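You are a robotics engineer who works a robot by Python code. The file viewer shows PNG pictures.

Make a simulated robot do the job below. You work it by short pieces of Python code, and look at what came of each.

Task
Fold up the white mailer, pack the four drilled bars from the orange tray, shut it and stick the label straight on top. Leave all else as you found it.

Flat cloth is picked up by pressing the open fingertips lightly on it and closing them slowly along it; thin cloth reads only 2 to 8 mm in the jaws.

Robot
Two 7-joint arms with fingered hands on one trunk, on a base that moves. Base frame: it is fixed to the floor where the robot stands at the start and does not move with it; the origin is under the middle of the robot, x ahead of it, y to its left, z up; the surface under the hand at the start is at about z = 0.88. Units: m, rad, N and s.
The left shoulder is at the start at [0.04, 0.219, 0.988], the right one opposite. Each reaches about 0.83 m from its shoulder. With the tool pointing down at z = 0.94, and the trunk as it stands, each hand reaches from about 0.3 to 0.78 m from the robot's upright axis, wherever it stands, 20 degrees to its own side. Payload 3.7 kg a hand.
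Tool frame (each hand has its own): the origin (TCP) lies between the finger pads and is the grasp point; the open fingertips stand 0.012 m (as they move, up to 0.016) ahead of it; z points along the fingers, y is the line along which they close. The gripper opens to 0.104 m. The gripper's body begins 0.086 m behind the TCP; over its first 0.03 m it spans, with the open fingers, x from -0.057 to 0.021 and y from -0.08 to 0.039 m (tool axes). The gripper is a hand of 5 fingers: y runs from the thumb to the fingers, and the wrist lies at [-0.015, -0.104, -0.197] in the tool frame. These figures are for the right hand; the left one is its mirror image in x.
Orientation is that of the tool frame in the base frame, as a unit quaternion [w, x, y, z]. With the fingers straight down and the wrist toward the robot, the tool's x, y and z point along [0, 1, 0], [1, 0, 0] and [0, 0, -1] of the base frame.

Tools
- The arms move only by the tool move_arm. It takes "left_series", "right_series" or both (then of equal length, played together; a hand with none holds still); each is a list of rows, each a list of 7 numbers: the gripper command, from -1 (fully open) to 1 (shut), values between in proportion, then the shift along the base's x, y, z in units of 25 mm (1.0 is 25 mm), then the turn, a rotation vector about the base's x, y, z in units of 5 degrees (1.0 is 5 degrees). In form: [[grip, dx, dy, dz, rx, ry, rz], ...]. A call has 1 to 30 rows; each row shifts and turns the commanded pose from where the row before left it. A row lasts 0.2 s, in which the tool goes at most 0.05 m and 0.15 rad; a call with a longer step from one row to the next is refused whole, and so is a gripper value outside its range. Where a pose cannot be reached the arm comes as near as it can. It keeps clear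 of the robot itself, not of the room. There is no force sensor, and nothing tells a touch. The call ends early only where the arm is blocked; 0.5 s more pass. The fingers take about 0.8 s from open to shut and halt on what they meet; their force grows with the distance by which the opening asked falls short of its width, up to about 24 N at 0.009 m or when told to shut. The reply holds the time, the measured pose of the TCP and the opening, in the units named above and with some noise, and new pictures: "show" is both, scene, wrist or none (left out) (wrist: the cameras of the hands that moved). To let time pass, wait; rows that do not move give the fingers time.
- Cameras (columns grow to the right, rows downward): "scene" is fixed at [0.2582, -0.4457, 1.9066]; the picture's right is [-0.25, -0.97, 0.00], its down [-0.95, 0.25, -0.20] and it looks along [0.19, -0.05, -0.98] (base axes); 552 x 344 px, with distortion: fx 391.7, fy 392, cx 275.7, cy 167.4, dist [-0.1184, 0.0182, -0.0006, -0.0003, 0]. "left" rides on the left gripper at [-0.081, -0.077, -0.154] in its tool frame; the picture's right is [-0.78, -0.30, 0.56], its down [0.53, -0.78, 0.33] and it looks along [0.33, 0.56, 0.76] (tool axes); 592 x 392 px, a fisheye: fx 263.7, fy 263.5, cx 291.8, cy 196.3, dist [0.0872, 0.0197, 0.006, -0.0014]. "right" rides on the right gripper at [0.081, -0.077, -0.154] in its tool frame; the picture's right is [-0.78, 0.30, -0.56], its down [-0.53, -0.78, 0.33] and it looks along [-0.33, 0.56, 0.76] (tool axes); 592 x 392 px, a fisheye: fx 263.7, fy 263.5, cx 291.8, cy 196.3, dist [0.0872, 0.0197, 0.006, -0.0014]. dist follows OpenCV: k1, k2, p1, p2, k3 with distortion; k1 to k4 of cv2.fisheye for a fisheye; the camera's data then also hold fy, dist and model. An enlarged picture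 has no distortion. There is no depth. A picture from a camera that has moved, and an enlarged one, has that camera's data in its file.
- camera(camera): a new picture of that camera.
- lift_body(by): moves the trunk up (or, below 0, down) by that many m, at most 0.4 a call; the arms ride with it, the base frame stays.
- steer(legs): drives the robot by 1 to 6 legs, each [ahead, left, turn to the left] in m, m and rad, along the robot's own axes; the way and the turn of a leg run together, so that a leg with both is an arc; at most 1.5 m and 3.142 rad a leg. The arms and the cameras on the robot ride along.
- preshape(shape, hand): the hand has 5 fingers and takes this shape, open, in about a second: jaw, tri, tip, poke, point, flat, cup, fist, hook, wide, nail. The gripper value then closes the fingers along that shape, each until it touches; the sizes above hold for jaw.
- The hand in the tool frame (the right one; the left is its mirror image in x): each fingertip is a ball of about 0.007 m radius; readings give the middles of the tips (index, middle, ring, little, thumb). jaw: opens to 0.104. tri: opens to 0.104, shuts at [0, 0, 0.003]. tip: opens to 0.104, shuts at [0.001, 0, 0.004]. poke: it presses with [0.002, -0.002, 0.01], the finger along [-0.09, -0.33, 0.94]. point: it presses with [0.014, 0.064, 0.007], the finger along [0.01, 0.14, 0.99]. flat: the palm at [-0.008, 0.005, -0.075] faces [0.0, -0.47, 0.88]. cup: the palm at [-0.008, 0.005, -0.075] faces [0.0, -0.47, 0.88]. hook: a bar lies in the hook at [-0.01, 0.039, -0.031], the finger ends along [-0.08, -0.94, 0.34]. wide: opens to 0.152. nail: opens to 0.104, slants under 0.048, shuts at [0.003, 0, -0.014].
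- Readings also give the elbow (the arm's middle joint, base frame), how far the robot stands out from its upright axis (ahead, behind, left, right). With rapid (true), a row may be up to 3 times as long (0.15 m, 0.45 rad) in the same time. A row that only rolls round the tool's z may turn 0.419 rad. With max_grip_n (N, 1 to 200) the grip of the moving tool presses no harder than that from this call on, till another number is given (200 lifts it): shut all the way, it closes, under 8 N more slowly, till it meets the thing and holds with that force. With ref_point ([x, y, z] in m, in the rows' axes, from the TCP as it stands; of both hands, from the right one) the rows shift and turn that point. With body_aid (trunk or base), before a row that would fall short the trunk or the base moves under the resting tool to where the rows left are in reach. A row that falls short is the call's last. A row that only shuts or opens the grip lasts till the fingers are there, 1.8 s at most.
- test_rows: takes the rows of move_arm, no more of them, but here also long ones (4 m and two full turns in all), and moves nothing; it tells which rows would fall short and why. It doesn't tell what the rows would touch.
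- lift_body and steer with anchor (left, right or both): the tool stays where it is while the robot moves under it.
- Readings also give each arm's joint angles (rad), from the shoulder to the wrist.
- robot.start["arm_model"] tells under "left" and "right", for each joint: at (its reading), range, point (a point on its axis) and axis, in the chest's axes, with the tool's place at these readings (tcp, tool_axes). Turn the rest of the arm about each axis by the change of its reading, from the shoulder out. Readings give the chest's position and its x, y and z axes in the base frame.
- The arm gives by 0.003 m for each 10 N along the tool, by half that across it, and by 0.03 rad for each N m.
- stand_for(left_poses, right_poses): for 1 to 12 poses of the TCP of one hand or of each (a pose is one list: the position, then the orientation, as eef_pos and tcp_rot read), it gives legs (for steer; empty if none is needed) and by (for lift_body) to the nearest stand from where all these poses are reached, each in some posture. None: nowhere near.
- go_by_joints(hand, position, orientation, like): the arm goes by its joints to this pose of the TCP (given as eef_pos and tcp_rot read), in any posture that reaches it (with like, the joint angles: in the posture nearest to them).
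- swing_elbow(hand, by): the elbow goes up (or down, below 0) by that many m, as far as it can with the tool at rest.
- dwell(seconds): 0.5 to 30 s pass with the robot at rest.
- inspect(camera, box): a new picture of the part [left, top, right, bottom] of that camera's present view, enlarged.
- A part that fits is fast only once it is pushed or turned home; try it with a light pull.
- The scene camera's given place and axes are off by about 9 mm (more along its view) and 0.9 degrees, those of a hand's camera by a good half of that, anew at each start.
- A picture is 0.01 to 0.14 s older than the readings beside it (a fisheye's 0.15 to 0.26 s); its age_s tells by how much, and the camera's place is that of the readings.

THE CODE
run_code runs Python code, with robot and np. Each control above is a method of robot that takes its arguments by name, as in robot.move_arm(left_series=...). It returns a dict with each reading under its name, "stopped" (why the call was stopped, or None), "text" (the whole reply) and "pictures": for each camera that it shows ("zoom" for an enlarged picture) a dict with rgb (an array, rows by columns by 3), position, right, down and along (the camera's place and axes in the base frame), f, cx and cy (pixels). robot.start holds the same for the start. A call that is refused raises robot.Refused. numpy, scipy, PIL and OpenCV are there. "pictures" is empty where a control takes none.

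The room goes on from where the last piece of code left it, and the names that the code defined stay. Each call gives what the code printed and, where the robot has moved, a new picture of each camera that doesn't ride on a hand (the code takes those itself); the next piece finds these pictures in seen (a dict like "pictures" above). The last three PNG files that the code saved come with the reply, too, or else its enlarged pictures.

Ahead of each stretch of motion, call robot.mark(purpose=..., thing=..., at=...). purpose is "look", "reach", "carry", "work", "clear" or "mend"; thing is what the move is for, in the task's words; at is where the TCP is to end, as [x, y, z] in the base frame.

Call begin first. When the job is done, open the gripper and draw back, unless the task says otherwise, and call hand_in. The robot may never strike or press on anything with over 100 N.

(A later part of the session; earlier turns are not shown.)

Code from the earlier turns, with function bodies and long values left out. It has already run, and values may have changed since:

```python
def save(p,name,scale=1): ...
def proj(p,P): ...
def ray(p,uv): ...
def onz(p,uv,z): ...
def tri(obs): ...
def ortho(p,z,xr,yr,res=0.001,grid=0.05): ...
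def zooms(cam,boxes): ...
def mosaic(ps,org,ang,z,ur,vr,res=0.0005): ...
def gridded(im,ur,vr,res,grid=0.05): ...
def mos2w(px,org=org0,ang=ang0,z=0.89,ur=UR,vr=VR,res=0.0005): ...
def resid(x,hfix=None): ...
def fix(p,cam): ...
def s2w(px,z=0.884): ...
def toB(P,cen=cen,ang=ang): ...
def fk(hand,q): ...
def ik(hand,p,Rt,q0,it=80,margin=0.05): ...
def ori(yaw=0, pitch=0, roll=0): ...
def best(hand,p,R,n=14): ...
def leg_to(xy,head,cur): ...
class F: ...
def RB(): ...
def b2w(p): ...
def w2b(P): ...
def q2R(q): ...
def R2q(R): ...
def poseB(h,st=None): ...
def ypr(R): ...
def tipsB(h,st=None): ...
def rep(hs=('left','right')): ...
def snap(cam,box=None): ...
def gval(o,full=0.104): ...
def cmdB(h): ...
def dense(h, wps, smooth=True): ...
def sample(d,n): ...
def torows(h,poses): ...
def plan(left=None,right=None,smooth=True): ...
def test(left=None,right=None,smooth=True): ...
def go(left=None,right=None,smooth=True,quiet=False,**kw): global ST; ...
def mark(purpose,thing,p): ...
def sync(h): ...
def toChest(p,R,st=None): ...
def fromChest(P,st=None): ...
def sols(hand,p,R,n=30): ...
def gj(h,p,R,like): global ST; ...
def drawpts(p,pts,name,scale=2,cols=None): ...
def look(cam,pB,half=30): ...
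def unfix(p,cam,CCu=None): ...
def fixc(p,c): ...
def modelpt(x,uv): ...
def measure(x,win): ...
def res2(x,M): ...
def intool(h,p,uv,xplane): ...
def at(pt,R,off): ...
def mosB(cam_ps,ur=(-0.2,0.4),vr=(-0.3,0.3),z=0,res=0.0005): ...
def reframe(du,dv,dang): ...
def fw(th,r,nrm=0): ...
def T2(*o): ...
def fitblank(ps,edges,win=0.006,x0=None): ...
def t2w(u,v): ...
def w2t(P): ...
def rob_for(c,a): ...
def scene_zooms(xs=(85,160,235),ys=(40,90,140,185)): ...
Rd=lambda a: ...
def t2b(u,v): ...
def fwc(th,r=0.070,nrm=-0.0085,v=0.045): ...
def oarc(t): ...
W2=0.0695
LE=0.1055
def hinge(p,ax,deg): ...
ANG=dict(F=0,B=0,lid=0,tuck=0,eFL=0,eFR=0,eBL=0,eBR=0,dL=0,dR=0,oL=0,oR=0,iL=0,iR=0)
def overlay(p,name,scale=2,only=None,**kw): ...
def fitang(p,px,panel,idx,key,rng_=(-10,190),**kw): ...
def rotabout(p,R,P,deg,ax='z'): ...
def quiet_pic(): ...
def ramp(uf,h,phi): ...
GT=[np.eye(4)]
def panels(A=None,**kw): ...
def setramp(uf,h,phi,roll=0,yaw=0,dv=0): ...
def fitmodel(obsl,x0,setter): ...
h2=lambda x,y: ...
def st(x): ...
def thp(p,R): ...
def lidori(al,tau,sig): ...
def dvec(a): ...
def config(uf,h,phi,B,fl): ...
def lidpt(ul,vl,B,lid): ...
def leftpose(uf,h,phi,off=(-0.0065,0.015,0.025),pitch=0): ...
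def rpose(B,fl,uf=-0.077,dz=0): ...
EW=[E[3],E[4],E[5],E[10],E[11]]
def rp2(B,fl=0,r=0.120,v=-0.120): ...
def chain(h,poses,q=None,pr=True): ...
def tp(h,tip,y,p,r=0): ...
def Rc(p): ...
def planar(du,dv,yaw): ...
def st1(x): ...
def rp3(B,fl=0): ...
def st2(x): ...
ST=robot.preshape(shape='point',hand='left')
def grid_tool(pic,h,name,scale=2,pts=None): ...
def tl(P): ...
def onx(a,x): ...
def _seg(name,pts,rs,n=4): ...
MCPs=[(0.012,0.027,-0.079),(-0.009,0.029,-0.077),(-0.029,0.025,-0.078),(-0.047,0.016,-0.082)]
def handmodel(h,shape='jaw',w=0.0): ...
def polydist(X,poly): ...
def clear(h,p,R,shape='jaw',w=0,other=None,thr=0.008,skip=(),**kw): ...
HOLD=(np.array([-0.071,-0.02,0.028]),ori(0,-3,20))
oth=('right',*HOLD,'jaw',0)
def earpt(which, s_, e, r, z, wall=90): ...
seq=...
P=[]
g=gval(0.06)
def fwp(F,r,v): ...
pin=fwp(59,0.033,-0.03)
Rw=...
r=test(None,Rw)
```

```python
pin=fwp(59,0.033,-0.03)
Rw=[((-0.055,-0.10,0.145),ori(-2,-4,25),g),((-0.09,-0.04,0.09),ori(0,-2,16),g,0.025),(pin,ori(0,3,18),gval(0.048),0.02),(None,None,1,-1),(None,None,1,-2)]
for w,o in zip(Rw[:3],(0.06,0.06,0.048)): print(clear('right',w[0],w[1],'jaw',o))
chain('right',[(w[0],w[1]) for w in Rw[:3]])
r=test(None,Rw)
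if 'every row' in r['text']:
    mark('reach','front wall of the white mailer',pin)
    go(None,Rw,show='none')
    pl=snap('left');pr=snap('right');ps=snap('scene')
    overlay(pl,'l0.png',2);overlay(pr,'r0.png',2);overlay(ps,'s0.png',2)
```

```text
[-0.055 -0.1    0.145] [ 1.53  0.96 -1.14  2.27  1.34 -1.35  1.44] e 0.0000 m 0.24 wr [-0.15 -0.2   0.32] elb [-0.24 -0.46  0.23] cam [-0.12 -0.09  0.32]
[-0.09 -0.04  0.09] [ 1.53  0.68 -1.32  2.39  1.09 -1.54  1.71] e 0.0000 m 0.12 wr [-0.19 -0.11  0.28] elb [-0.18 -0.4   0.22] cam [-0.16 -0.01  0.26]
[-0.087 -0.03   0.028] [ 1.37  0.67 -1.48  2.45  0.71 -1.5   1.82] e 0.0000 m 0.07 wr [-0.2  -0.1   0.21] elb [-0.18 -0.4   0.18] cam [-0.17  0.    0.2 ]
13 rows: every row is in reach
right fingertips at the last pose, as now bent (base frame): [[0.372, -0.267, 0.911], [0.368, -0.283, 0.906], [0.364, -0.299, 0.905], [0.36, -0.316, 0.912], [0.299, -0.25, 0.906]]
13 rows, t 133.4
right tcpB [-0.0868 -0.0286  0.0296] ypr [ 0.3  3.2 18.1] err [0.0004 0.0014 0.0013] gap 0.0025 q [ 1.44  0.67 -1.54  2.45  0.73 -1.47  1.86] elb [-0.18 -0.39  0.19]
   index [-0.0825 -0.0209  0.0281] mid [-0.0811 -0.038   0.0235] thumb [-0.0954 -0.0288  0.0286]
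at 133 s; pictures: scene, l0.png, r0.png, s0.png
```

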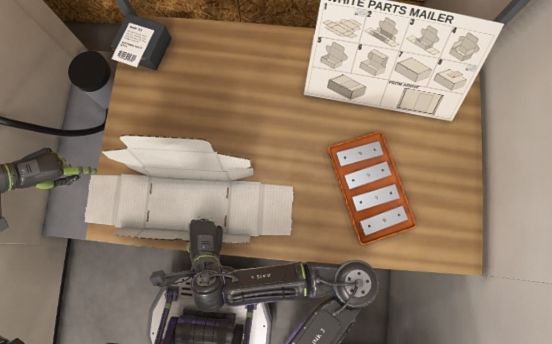

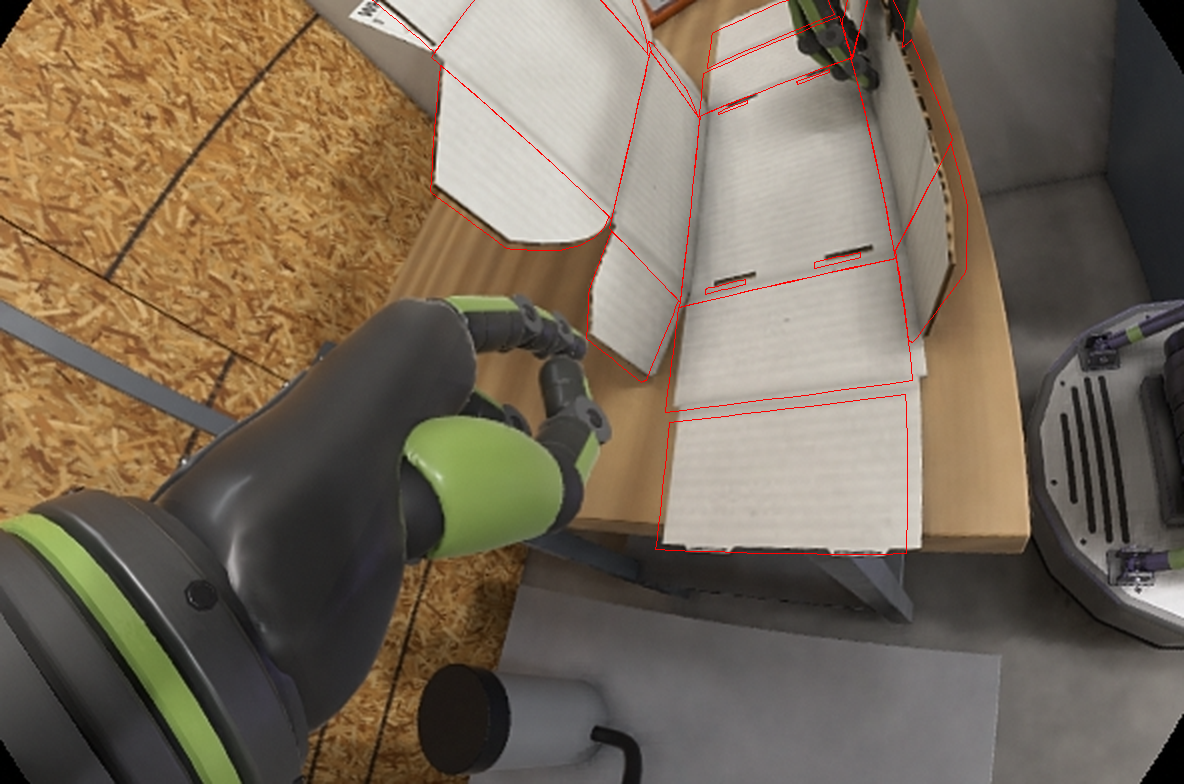

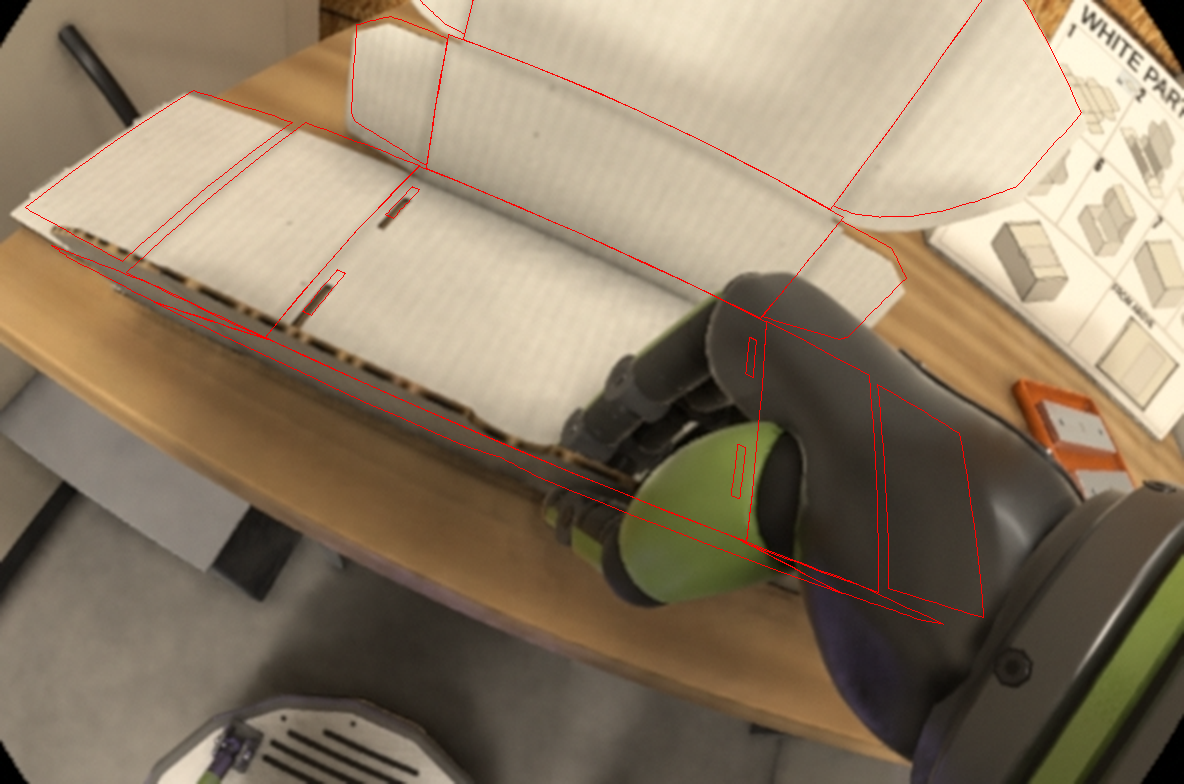

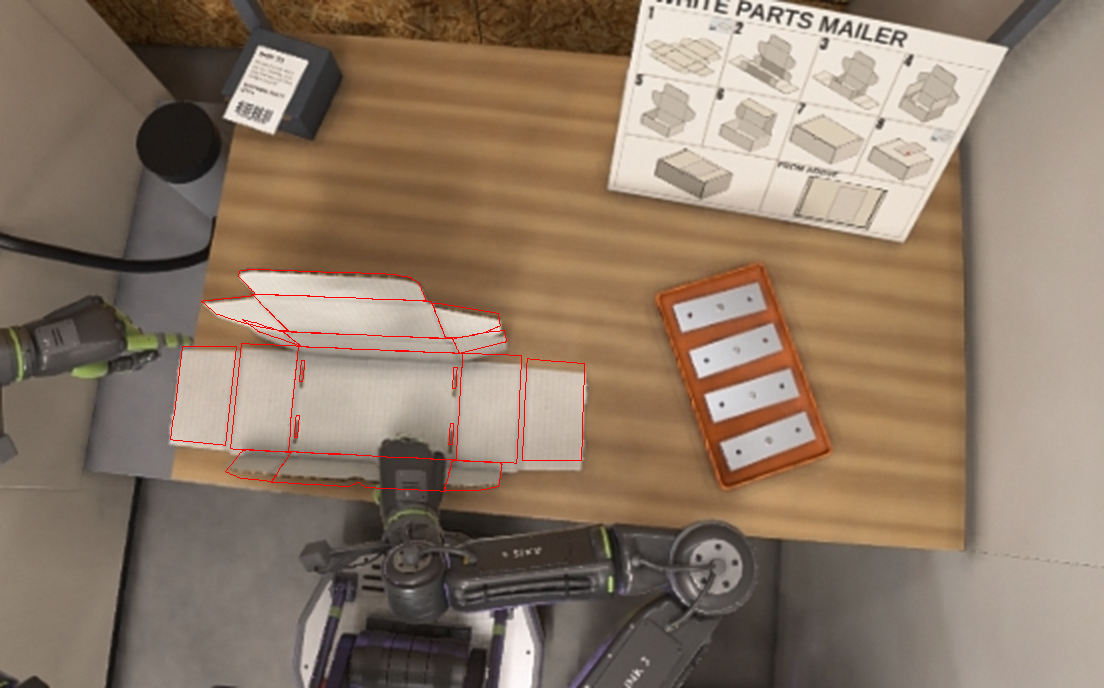

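```python
print(ST['left_fingertips'],ST['right_fingertips'])
for hp in [(-15,18),(-15,24),(-15,30)]:
    HOLD=(np.array([-0.073,-0.03,0.03]),ori(0,*hp));oth=('right',*HOLD,'jaw',0)
    print(hp,clear('right',*HOLD,'jaw',0,F=86))
    for e,r_,z,y,pt in [(145,.048,.012,-36,0),(172,.048,.012,-32,-3),(172,.048,.012,-40,-3)]:
        t=earpt(1,1,e,r_,z,87);pp,RR=tp('left',t,y,pt)
        print('  ',e,y,t.round(3),clear('left',pp,RR,'point',other=oth,F=86,eBL=e))
```

```text
[[-0.0145, 0.0626, -0.0003], [0.0105, -0.0074, -0.0573], [0.0248, -0.01, -0.0627], [0.0371, -0.0107, -0.0679], [-0.017, 0.0313, -0.0262]] [[0.0069, 0.0042, 0.0041], [-0.0108, 0.0055, 0.0032], [-0.0263, 0.007, -0.0007], [-0.0434, 0.0052, -0.0116], [-0.0004, -0.0086, 0.0005]]
(-15, 18) index/F:-4(z26) middle/F:-4(z21) ring/F:-2(z20) little/F:3(z27) thumb/F:2(z29)
   145 -36 [0.037 0.071 0.012] index/base:4(z12) index/eBL:-1(z12) index/table:7(z12) | other cam-cam 59
   172 -32 [0.056 0.059 0.012] index/base:4(z12) index/B:6(z12) index/eBL:-1(z12) index/table:7(z12) | other cam-cam 34
   172 -40 [0.056 0.059 0.012] index/base:4(z12) index/B:6(z12) fist/B:7(z81) index/eBL:-1(z12) fist/eBL:8(z70) palm/dL:-1(z96) fist/dL:1(z96) index/table:7(z12) | other cam-cam 52
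(-15, 24) index/F:-4(z27) middle/F:-4(z20) ring/F:-2(z17) little/F:3(z23) thumb/F:2(z29)
   145 -36 [0.037 0.071 0.012] index/base:4(z12) index/eBL:-1(z12) index/table:7(z12) | other cam-cam 78
   172 -32 [0.056 0.059 0.012] index/base:4(z12) index/B:6(z12) index/eBL:-1(z12) index/table:7(z12) | other cam-cam 52
   172 -40 [0.056 0.059 0.012] index/base:4(z12) index/B:6(z12) fist/B:7(z81) index/eBL:-1(z12) fist/eBL:8(z70) palm/dL:-1(z96) fist/dL:1(z96) index/table:7(z12) | other cam-cam 71
(-15, 30) ring/base:7(z15) index/F:-4(z28) middle/F:-4(z20) ring/F:-3(z15) little/F:2(z18) thumb/F:2(z29)
   145 -36 [0.037 0.071 0.012] index/base:4(z12) index/eBL:-1(z12) index/table:7(z12) | other cam-cam 96
   172 -32 [0.056 0.059 0.012] index/base:4(z12) index/B:6(z12) index/eBL:-1(z12) index/table:7(z12) | other cam-cam 70
   172 -40 [0.056 0.059 0.012] index/base:4(z12) index/B:6(z12) fist/B:7(z81) index/eBL:-1(z12) fist/eBL:8(z70) palm/dL:-1(z96) fist/dL:1(z96) index/table:7(z12) | other cam-cam 89
at 133 s; pictures: none, as the robot has not moved
```

```python
hp=np.array([-0.073+0.02,-0.03+0.025,0.031])
Rw=[(hp,ori(0,-15,19),1,-4),(hp-[0,0,0.0035],None,1,-2)]
Lw=[(*tp('left',(0.10,0.235,0.06),-80,8),-1,-6)]
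r=test(Lw,Rw)
if 'every row' in r['text']:
    mark('work','front wall of the white mailer',hp)
    go(Lw,Rw,show='none')
    SZ=scene_zooms(xs=(70,150,225),ys=(145,190))
    x=fitblank(SZ,EW,0.008,[0.02,0.025,0])
    planar(x[0],x[1],np.degrees(x[2]))
    pl=snap('left');pr=snap('right');ps=snap('scene');kw=dict(F=84)
    overlay(pl,'l0.png',2,**kw);overlay(pr,'r0.png',2,**kw);overlay(ps,'s0.png',2,**kw)
```

```text
6 rows: every row is in reach
left fingertips at the last pose, as now bent (base frame): [[0.59, -0.065, 0.942], [0.623, 0.009, 0.989], [0.639, 0.011, 0.994], [0.651, 0.01, 0.998], [0.591, -0.029, 0.964]]
right fingertips at the last pose, as now bent (base frame): [[0.38, -0.243, 0.908], [0.377, -0.259, 0.903], [0.374, -0.275, 0.9], [0.37, -0.293, 0.906], [0.366, -0.247, 0.912]]
6 rows, t 135.2
left tcpB [0.1021 0.2983 0.0509] ypr [-80.2   8.4   0.1] err [-0.0015 -0.0003 -0.0004] gap 0.0 q [ 1.59  0.97 -1.59  1.14  2.33 -1.29 -1.28] elb [-0.2   0.48  0.23]
   index [0.0983 0.2348 0.0603] mid [0.1097 0.3155 0.1065] thumb [0.0899 0.2686 0.0814]
right tcpB [-0.0506 -0.0042  0.0299] ypr [  0.1 -14.9  19.1] err [0.0024 0.0008 0.0024] gap 0.0023 q [ 1.47  0.59 -1.44  2.08  1.18 -1.3   1.53] elb [-0.16 -0.38  0.21]
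   index [-0.0476  0.004   0.0274] mid [-0.0461 -0.0139  0.0229] thumb [-0.0586 -0.0031  0.0314]
fit n 57 du dv [0.0156 0.0238] deg -0.5237179001374425 med 0.30531513364327345
at 135 s; pictures: scene, l0.png, r0.png, s0.png
```

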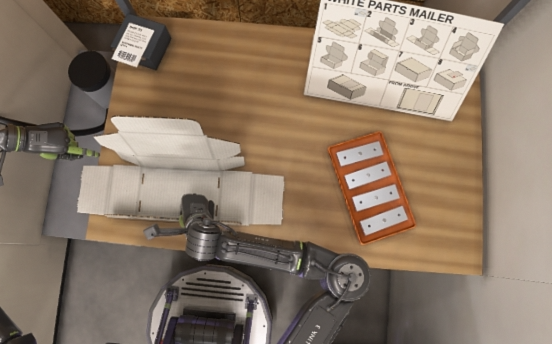

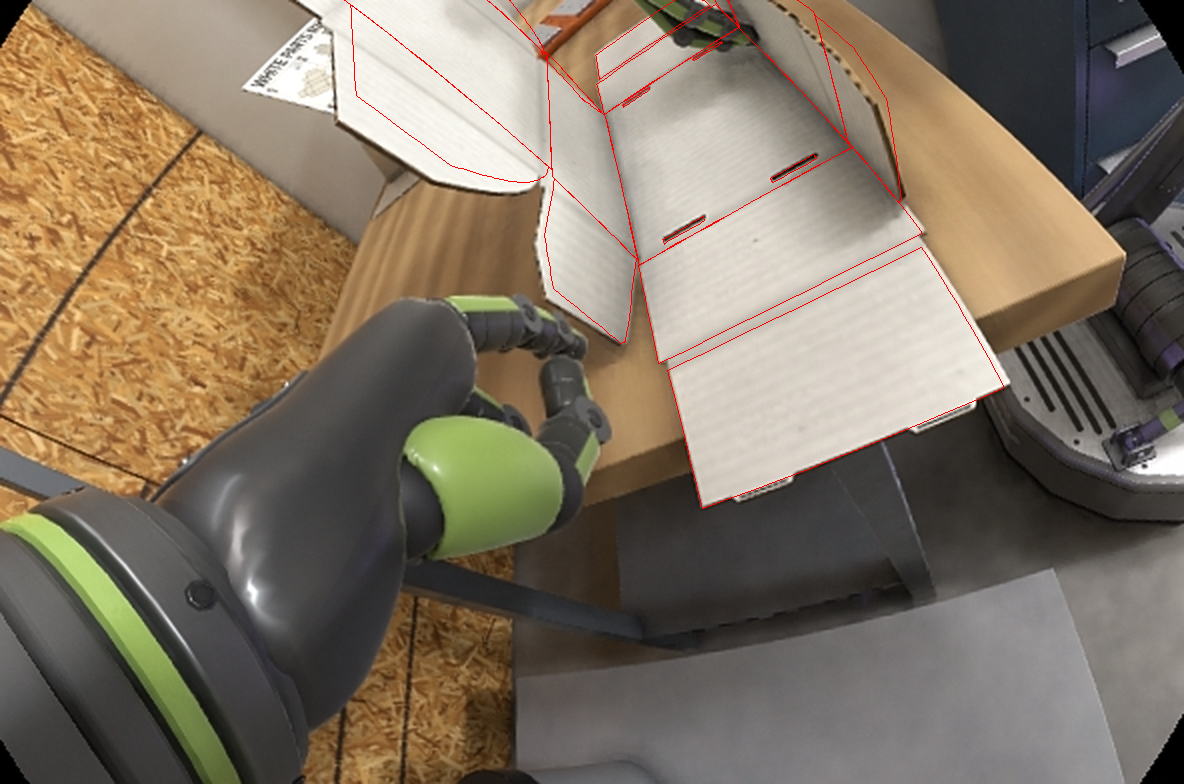

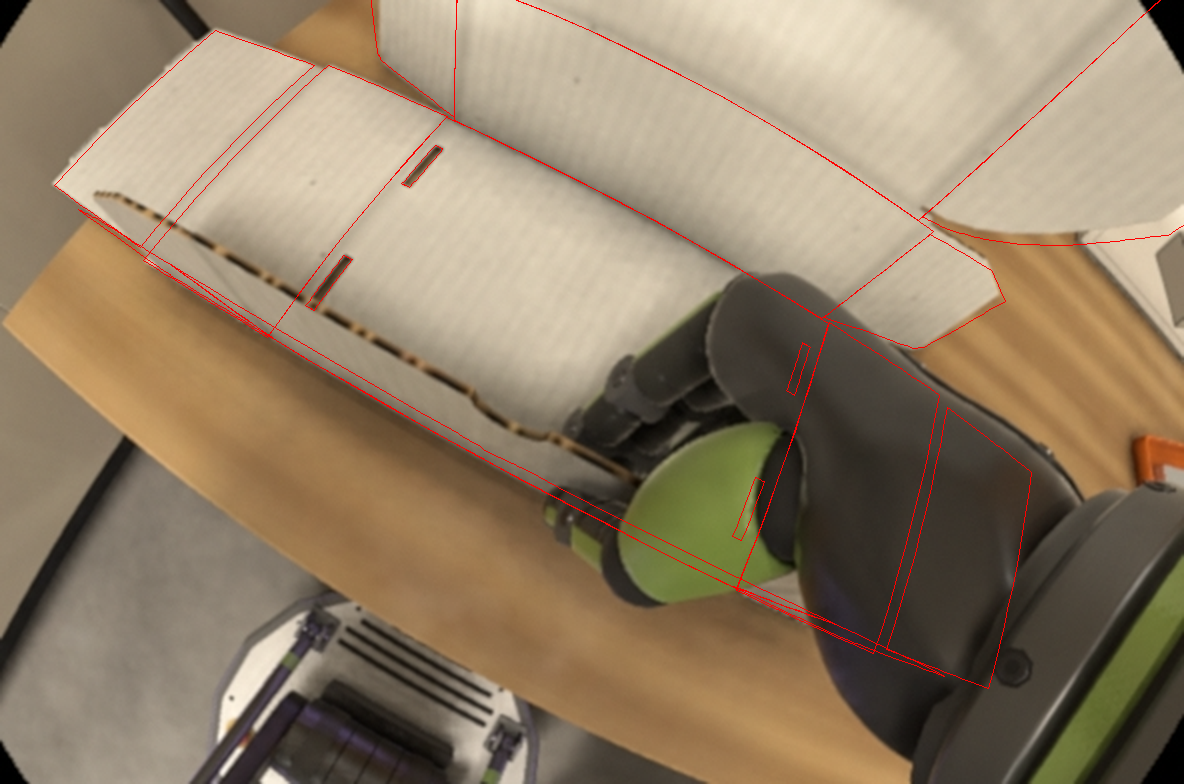

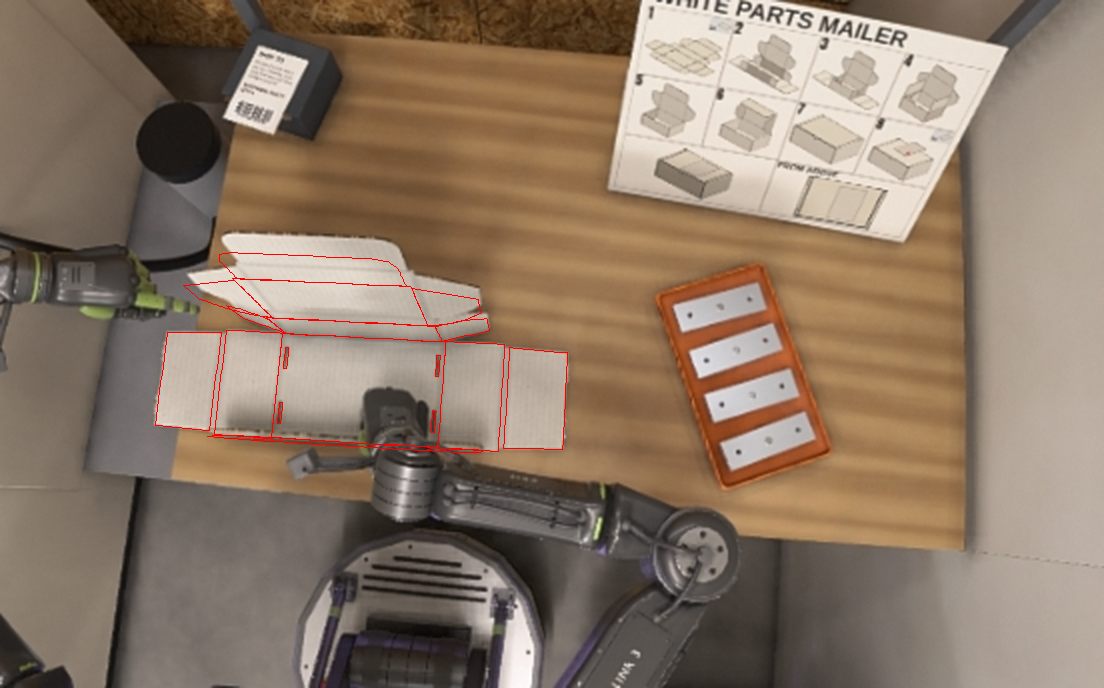

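```python
reframe(x[0],x[1],np.degrees(x[2]));GT[0]=np.eye(4)
ob=[(pl,h2(876,110),'eFL',3,1),(pl,h2(544,297),'eBL',3,1),(pl,h2(625,344),'eBL',2,1),(pl,h2(425,178),'dL',6,1),(pl,h2(336,121),'dL',7,1),(pl,h2(542,178),'B',2,1),(pr,h2(95,192),'eFL',3,1)]
s=fitmodel(ob,[90,83,0,-15],st2);print(s.x.round(1),s.fun.round(1))
ANG.update({k:round(v,1) for k,v in st2(s.x).items()});ANG['eBR']=ANG['eBL']
rep()
oth=('right',*poseB('right'),'jaw',0)
seq=[(-32,.05,.02,-82,6),(-12,.05,.018,-80,6),(20,.05,.018,-74,6),(55,.05,.016,-64,5),(90,.05,.015,-52,4),(120,.05,.013,-42,2),(145,.049,.012,-36,0),(172,.048,.012,-32,-3)]
P=[]
for e,r_,z,y,pt in seq:
    t=earpt(1,1,e,r_,z,ANG['B']);pp,RR=tp('left',t,y,pt);P.append((pp,RR))
    print(e,t.round(3),clear('left',pp,RR,'point',other=oth,eBL=max(e,ANG['eBL'])))
chain('left',P)
```

```text
[ 90.9  81.8  -1.7 -16.2] [-2.9 -1.6  1.8 -0.4 -1.7  0.7  4.5  2.5  0.7  0.9  0.6  3.2 -1.6  0.6]
left tcpB [0.0839 0.2753 0.0509] ypr [-79.6   8.4   0.1] err [-0.0015 -0.0003 -0.0004] gap 0.0 q [ 1.59  0.97 -1.59  1.14  2.33 -1.29 -1.28] elb [-0.22  0.45  0.23]
   index [0.0808 0.2118 0.0603] mid [0.0913 0.2926 0.1065] thumb [0.072  0.2456 0.0814]
right tcpB [-0.066  -0.0285  0.0299] ypr [  0.7 -14.9  19.1] err [0.0024 0.0008 0.0024] gap 0.0023 q [ 1.47  0.59 -1.44  2.08  1.18 -1.3   1.53] elb [-0.17 -0.4   0.21]
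   index [-0.0631 -0.0203  0.0274] mid [-0.0614 -0.0382  0.0229] thumb [-0.074  -0.0276  0.0314]
-32 [0.106 0.144 0.02 ] index/eBL:-1(z60) thumb/eBL:1(z44) | other index-index 209
-12 [0.091 0.153 0.018] index/eBL:-9(z47) | other index-index 207
20 [0.063 0.155 0.018] index/eBL:-3(z47) | other index-index 195
55 [0.036 0.141 0.016] index/eBL:1(z16) | other index-index 170
90 [0.022 0.113 0.015] index/base:8(z15) index/eBL:0(z15) index/oL:7(z15) | other index-index 140
120 [0.025 0.087 0.013] index/base:5(z13) index/eBL:-1(z13) | other cam-cam 99
145 [0.037 0.07  0.012] index/base:4(z12) index/eBL:-1(z12) index/table:7(z12) | other cam-cam 62
172 [0.058 0.059 0.012] index/base:4(z12) index/B:6(z12) index/eBL:-1(z12) index/table:7(z12) | other cam-cam 35
[0.112 0.207 0.013] [ 1.54  0.78 -1.62  1.07  2.29 -1.2  -1.26] e 0.0000 m 0.57 wr [0.11 0.33 0.2 ] elb [-0.17  0.41  0.22] cam [0.02 0.29 0.16]
[0.094 0.217 0.011] [ 1.54  0.86 -1.63  1.2   2.27 -1.14 -1.2 ] e 0.0000 m 0.59 wr [0.09 0.34 0.2 ] elb [-0.19  0.43  0.22] cam [-0.    0.29  0.16]
[0.06  0.219 0.011] [ 1.57  1.01 -1.67  1.47  2.2  -1.   -1.02] e 0.0001 m 0.66 wr [0.04 0.34 0.2 ] elb [-0.23  0.46  0.23] cam [-0.04  0.29  0.16]
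[0.022 0.203 0.011] [ 1.65  1.13 -1.77  1.77  1.99 -0.8  -0.63] e 0.0000 m 0.75 wr [-0.02  0.32  0.2 ] elb [-0.26  0.48  0.24] cam [-0.09  0.25  0.16]
[-0.005  0.171  0.011] [ 1.76  1.14 -1.89  2.01  1.59 -0.69 -0.02] e 0.0001 m 0.51 wr [-0.07  0.27  0.2 ] elb [-0.26  0.49  0.25] cam [-0.12  0.19  0.16]
[-0.012  0.14   0.011] [ 1.79  1.05 -1.92  2.1   1.27 -0.76  0.5 ] e 0.0000 m 0.41 wr [-0.08  0.23  0.2 ] elb [-0.24  0.47  0.26] cam [-0.13  0.13  0.16]
[-0.005  0.118  0.012] [ 1.79  0.94 -1.91  2.09  1.18 -0.85  0.73] e 0.0001 m 0.43 wr [-0.08  0.19  0.21] elb [-0.21  0.45  0.27] cam [-0.11  0.1   0.17]
[0.012 0.104 0.015] [ 1.8   0.83 -1.89  2.    1.23 -0.91  0.79] e 0.0000 m 0.52 wr [-0.06  0.17  0.22] elb [-0.19  0.42  0.27] cam [-0.09  0.07  0.17]
at 135 s; pictures: none, as the robot has not moved
```

```python
Lw=[(*tp('left',(0.113,0.185,0.03),-82,6),-1,0.03),(*tp('left',(0.110,0.152,0.02),-82,6),-1,0.025)]
for (pp,RR) in P[1:6]: Lw.append((pp,RR,-1,0.022))
Rw=[(cmdB('right')[0]-[0,0,0.002],None,1,-2),(None,None,1,-10)]
r=test(Lw,Rw)
def views(**kw):
    global pl,pr,ps
    ps=snap('scene');pl=snap('left');pr=snap('right')
    overlay(pl,'l0.png',2,**kw);overlay(pr,'r0.png',2,**kw)
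    z=look('scene',(0,0.0,0.04),62);overlay(z,'s0.png',1,**kw)
if 'every row' in r['text']:
    mark('work','back left ear of the white mailer',P[5][0])
    go(Lw,Rw,show='none')
    views(eBL=120)
```

```text
12 rows: every row is in reach
left fingertips at the last pose, as now bent (base frame): [[0.498, -0.166, 0.895], [0.482, -0.092, 0.949], [0.494, -0.082, 0.955], [0.504, -0.076, 0.959], [0.479, -0.14, 0.921]]
right fingertips at the last pose, as now bent (base frame): [[0.38, -0.243, 0.906], [0.376, -0.259, 0.902], [0.372, -0.274, 0.899], [0.368, -0.292, 0.906], [0.367, -0.246, 0.91]]
12 rows, t 138.1
left tcpB [-0.0128  0.1404  0.0116] ypr [-42.1   1.9   0.1] err [-0.0009  0.0005  0.0008] gap 0.0 q [ 1.8   1.05 -1.92  2.1   1.28 -0.75  0.49] elb [-0.24  0.47  0.26]
   index [0.0239 0.0876 0.014 ] mid [-0.0127  0.1543  0.0686] thumb [-0.0017  0.1073  0.0388]
right tcpB [-0.0656 -0.028   0.0295] ypr [  0.6 -14.9  19.2] err [0.0028 0.0014 0.004 ] gap 0.0026 q [ 1.48  0.59 -1.46  2.08  1.18 -1.29  1.53] elb [-0.17 -0.4   0.2 ]
   index [-0.0627 -0.0198  0.027 ] mid [-0.061  -0.0377  0.0225] thumb [-0.0746 -0.0285  0.0311]
at 138 s; pictures: scene, l0.png, r0.png, s0.png
```

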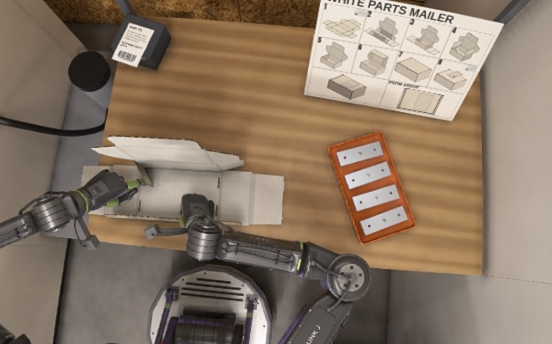

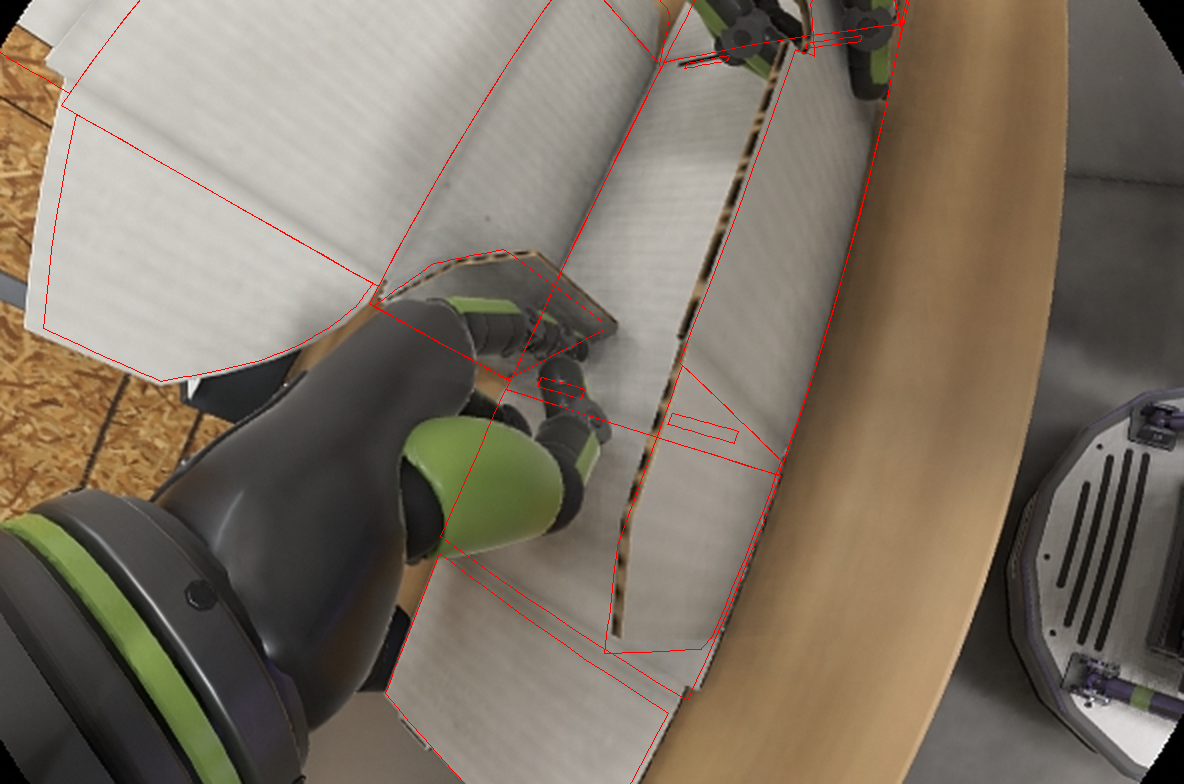

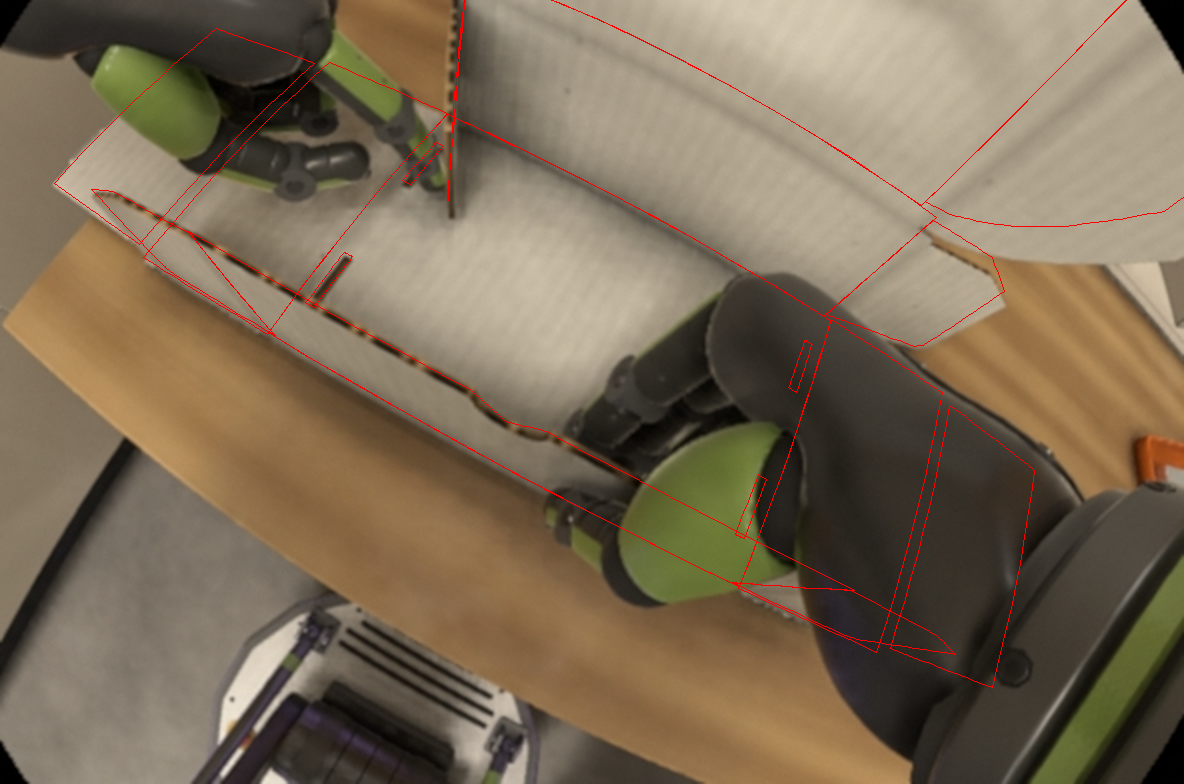

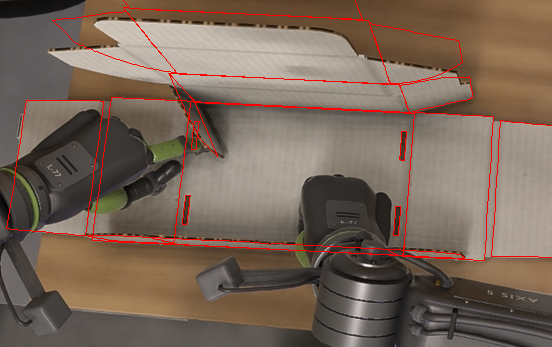

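```python
Lw=[(P[6][0],P[6][1],-1,0.02),(P[7][0]+[0.001,0,0],P[7][1],-1,0.015),(None,None,-1,-3)]
mark('work','back left ear of the white mailer',P[7][0])
go(Lw,None,show='none')
views(eBL=170)
```

```text
6 rows, t 139.5
left tcpB [0.0113 0.1045 0.0159] ypr [-32.2  -3.    0. ] err [-0.0019  0.0001  0.0006] gap 0.0962 q [ 1.8   0.84 -1.88  1.99  1.24 -0.92  0.77] elb [-0.2   0.42  0.27]
   index [0.0559 0.0596 0.0129] mid [0.0132 0.1157 0.0735] thumb [0.0299 0.0727 0.0404]
at 140 s; pictures: scene, l0.png, r0.png, s0.png
```

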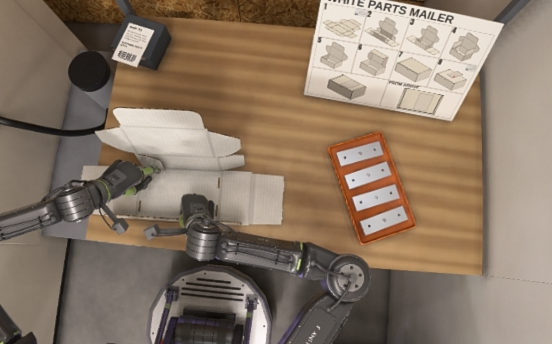

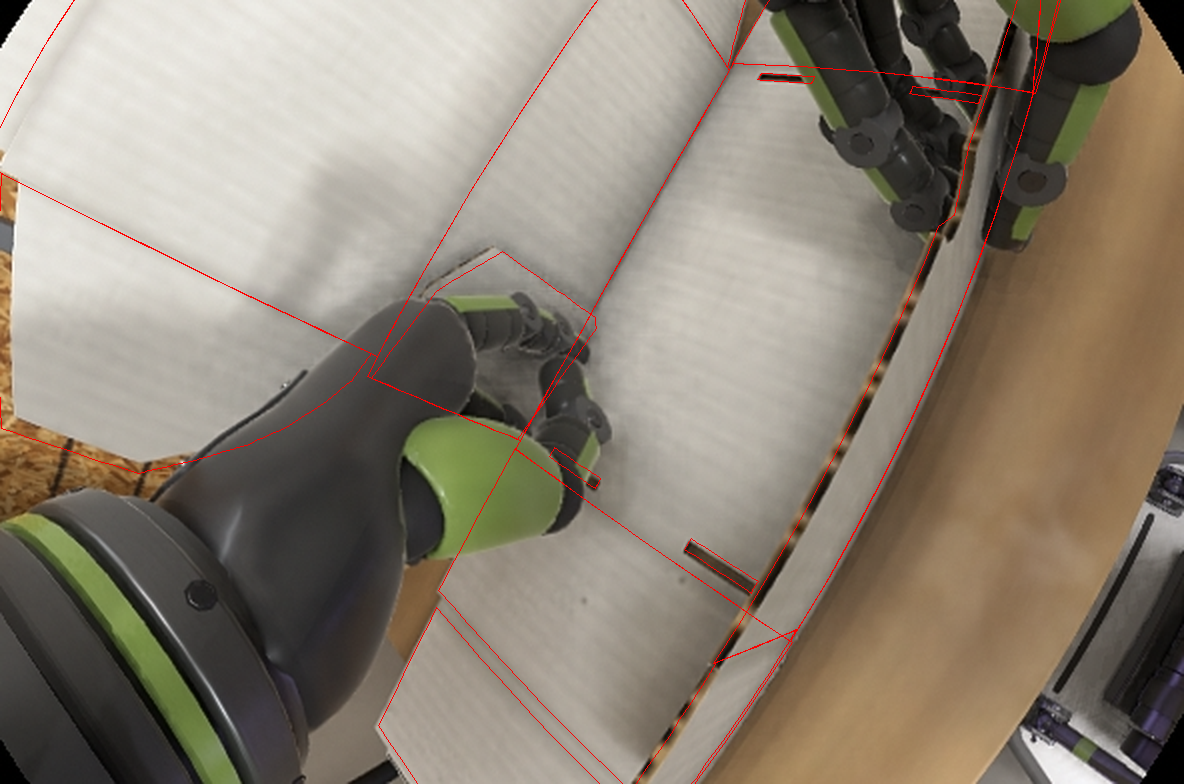

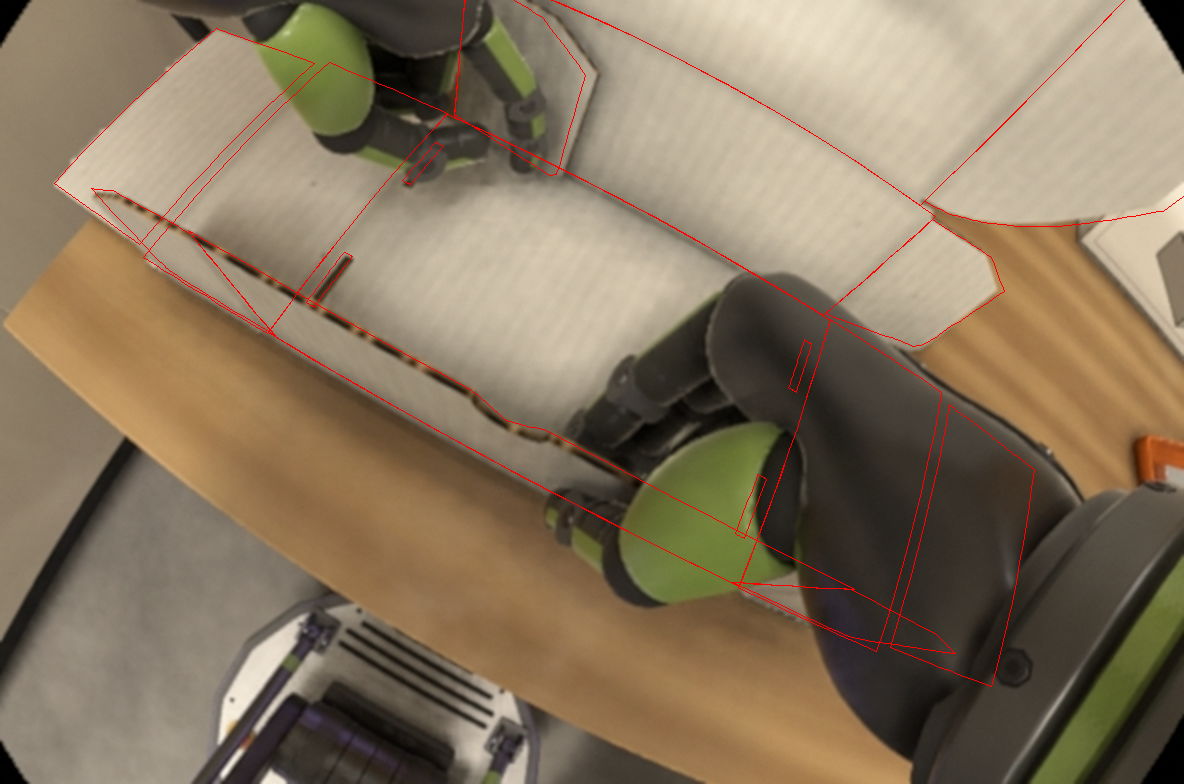

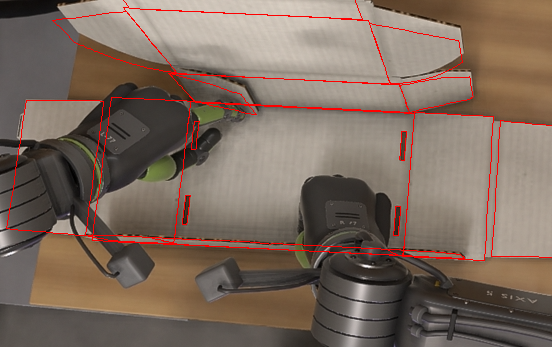

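```python
oth=('right',*poseB('right'),'jaw',0)
Lw=[(*tp('left',earpt(1,1,135,.049,.014,82),-38,0),-1,0.025),(*tp('left',earpt(1,1,90,.05,.022,82),-48,0),-1,0.025),(*tp('left',(0.0,0.15,0.04),-58,-3),-1),(*tp('left',(-0.045,0.192,0.056),-66,-8),-1),(*tp('left',(-0.085,0.183,0.056),-70,-10),-1,0.03),(*tp('left',(-0.088,0.158,0.056),-70,-10),-1,0.025)]
for w,e in zip(Lw,(135,95,90,90,90,90)): print(clear('left',w[0],w[1],'point',other=oth,eBL=e))
seqF=[(0,.049,.056,-70,-10),(30,.049,.056,-70,-10),(60,.048,.056,-70,-10),(90,.047,.057,-70,-10),(120,.046,.058,-70,-10),(147,.046,.058,-70,-10),(172,.046,.058,-70,-10)]
PF=[]
for e,r_,z,y,pt in seqF:
    t=earpt(-1,1,e,r_,z,90);pp,RR=tp('left',t,y,pt);PF.append((pp,RR))
    print(e,t.round(3),clear('left',pp,RR,'point',other=oth,eFL=e,eBL=90))
chain('left',[(w[0],w[1]) for w in Lw]+PF)
r=test(Lw+[(a,b,-1) for a,b in PF],None)
if 'every row' in r['text']:
    mark('reach','front left ear of the white mailer',Lw[-1][0])
    go(Lw,None,show='none')
    views(eBL=92)
```

```text
index/base:6(z14) index/eBL:-1(z14) | other cam-cam 72
index/eBL:4(z22) | other cam-cam 129
 | other index-index 164
 | other palm-cam 200
 | other palm-cam 185
 | other palm-cam 161
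0 [-0.078  0.154  0.056] index/eFL:2(z56) | other palm-cam 159
30 [-0.053  0.152  0.056] index/eFL:1(z56) | other palm-cam 160
60 [-0.033  0.136  0.056] index/eFL:1(z56) | other index-index 146
90 [-0.023  0.113  0.057] index/eFL:0(z57) | other index-index 125
120 [-0.027  0.089  0.058] index/eFL:-1(z58) | other index-index 101
147 [-0.039  0.071  0.058] index/eFL:-2(z72) | other index-index 82
172 [-0.056  0.061  0.058] index/F:3(z77) thumb/F:3(z90) index/eFL:-3(z72) thumb/eFL:6(z90) | other index-index 72
[-0.008  0.126  0.014] [ 1.79  0.97 -1.89  2.09  1.23 -0.83  0.65] e 0.0001 m 0.42 wr [-0.08  0.2   0.21] elb [-0.22  0.45  0.26] cam [-0.12  0.11  0.17]
[-0.008  0.17   0.022] [ 1.83  1.1  -1.91  2.02  1.54 -0.78  0.14] e 0.0000 m 0.49 wr [-0.07  0.26  0.22] elb [-0.25  0.48  0.26] cam [-0.12  0.17  0.18]
[-0.021  0.211  0.043] [ 1.87  1.18 -1.88  1.95  1.82 -0.93 -0.28] e 0.0000 m 0.56 wr [-0.06  0.3   0.25] elb [-0.28  0.49  0.26] cam [-0.13  0.23  0.2 ]
[-0.057  0.255  0.065] [ 1.94  1.29 -1.85  1.97  1.92 -1.15 -0.48] e 0.0001 m 0.54 wr [-0.07  0.33  0.27] elb [-0.31  0.51  0.26] cam [-0.15  0.27  0.23]
[-0.092  0.246  0.067] [ 1.97  1.33 -1.84  2.09  1.91 -1.2  -0.46] e 0.0000 m 0.42 wr [-0.1   0.32  0.28] elb [-0.32  0.51  0.26] cam [-0.19  0.26  0.23]
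[-0.095  0.221  0.067] [ 1.97  1.27 -1.84  2.13  1.89 -1.16 -0.37] e 0.0000 m 0.38 wr [-0.1   0.29  0.28] elb [-0.31  0.5   0.27] cam [-0.19  0.24  0.23]
[-0.086  0.217  0.067] [ 1.96  1.24 -1.84  2.1   1.89 -1.15 -0.37] e 0.0002 m 0.42 wr [-0.09  0.29  0.28] elb [-0.3   0.5   0.27] cam [-0.18  0.24  0.23]
[-0.06   0.215  0.067] [ 1.95  1.17 -1.84  2.    1.91 -1.14 -0.41] e 0.0000 m 0.52 wr [-0.07  0.28  0.28] elb [-0.28  0.49  0.27] cam [-0.15  0.23  0.23]
[-0.04   0.199  0.067] [ 1.93  1.09 -1.84  1.93  1.92 -1.12 -0.41] e 0.0000 m 0.58 wr [-0.05  0.27  0.28] elb [-0.26  0.48  0.28] cam [-0.13  0.22  0.23]
[-0.031  0.176  0.068] [ 1.92  1.01 -1.84  1.9   1.91 -1.1  -0.36] e 0.0000 m 0.61 wr [-0.04  0.25  0.28] elb [-0.24  0.46  0.29] cam [-0.12  0.19  0.23]
[-0.034  0.152  0.069] [ 1.92  0.96 -1.84  1.92  1.89 -1.07 -0.29] e 0.0000 m 0.59 wr [-0.04  0.22  0.28] elb [-0.22  0.45  0.29] cam [-0.13  0.17  0.23]
[-0.046  0.134  0.069] [ 1.93  0.93 -1.84  1.97  1.87 -1.05 -0.2 ] e 0.0000 m 0.54 wr [-0.06  0.2   0.28] elb [-0.22  0.45  0.29] cam [-0.14  0.15  0.23]
[-0.064  0.124  0.069] [ 1.95  0.93 -1.85  2.04  1.84 -1.03 -0.13] e 0.0000 m 0.47 wr [-0.07  0.19  0.28] elb [-0.22  0.45  0.3 ] cam [-0.16  0.14  0.23]
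13 rows: every row is in reach
left fingertips at the last pose, as now bent (base frame): [[0.413, -0.166, 0.94], [0.434, -0.107, 1.008], [0.449, -0.105, 1.015], [0.461, -0.105, 1.018], [0.409, -0.141, 0.972]]
9 rows, t 141.9
left tcpB [-0.0956  0.221   0.0661] ypr [-70.2  -9.8  -0. ] err [-0.0001  0.0001 -0.0008] gap 0.0 q [ 1.97  1.28 -1.84  2.13  1.9  -1.17 -0.38] elb [-0.31  0.5   0.26]
   index [-0.0868  0.1581  0.0552] mid [-0.0849  0.2223  0.1238] thumb [-0.0996  0.1821  0.0866]
at 142 s; pictures: scene, l0.png, r0.png, s0.png
```

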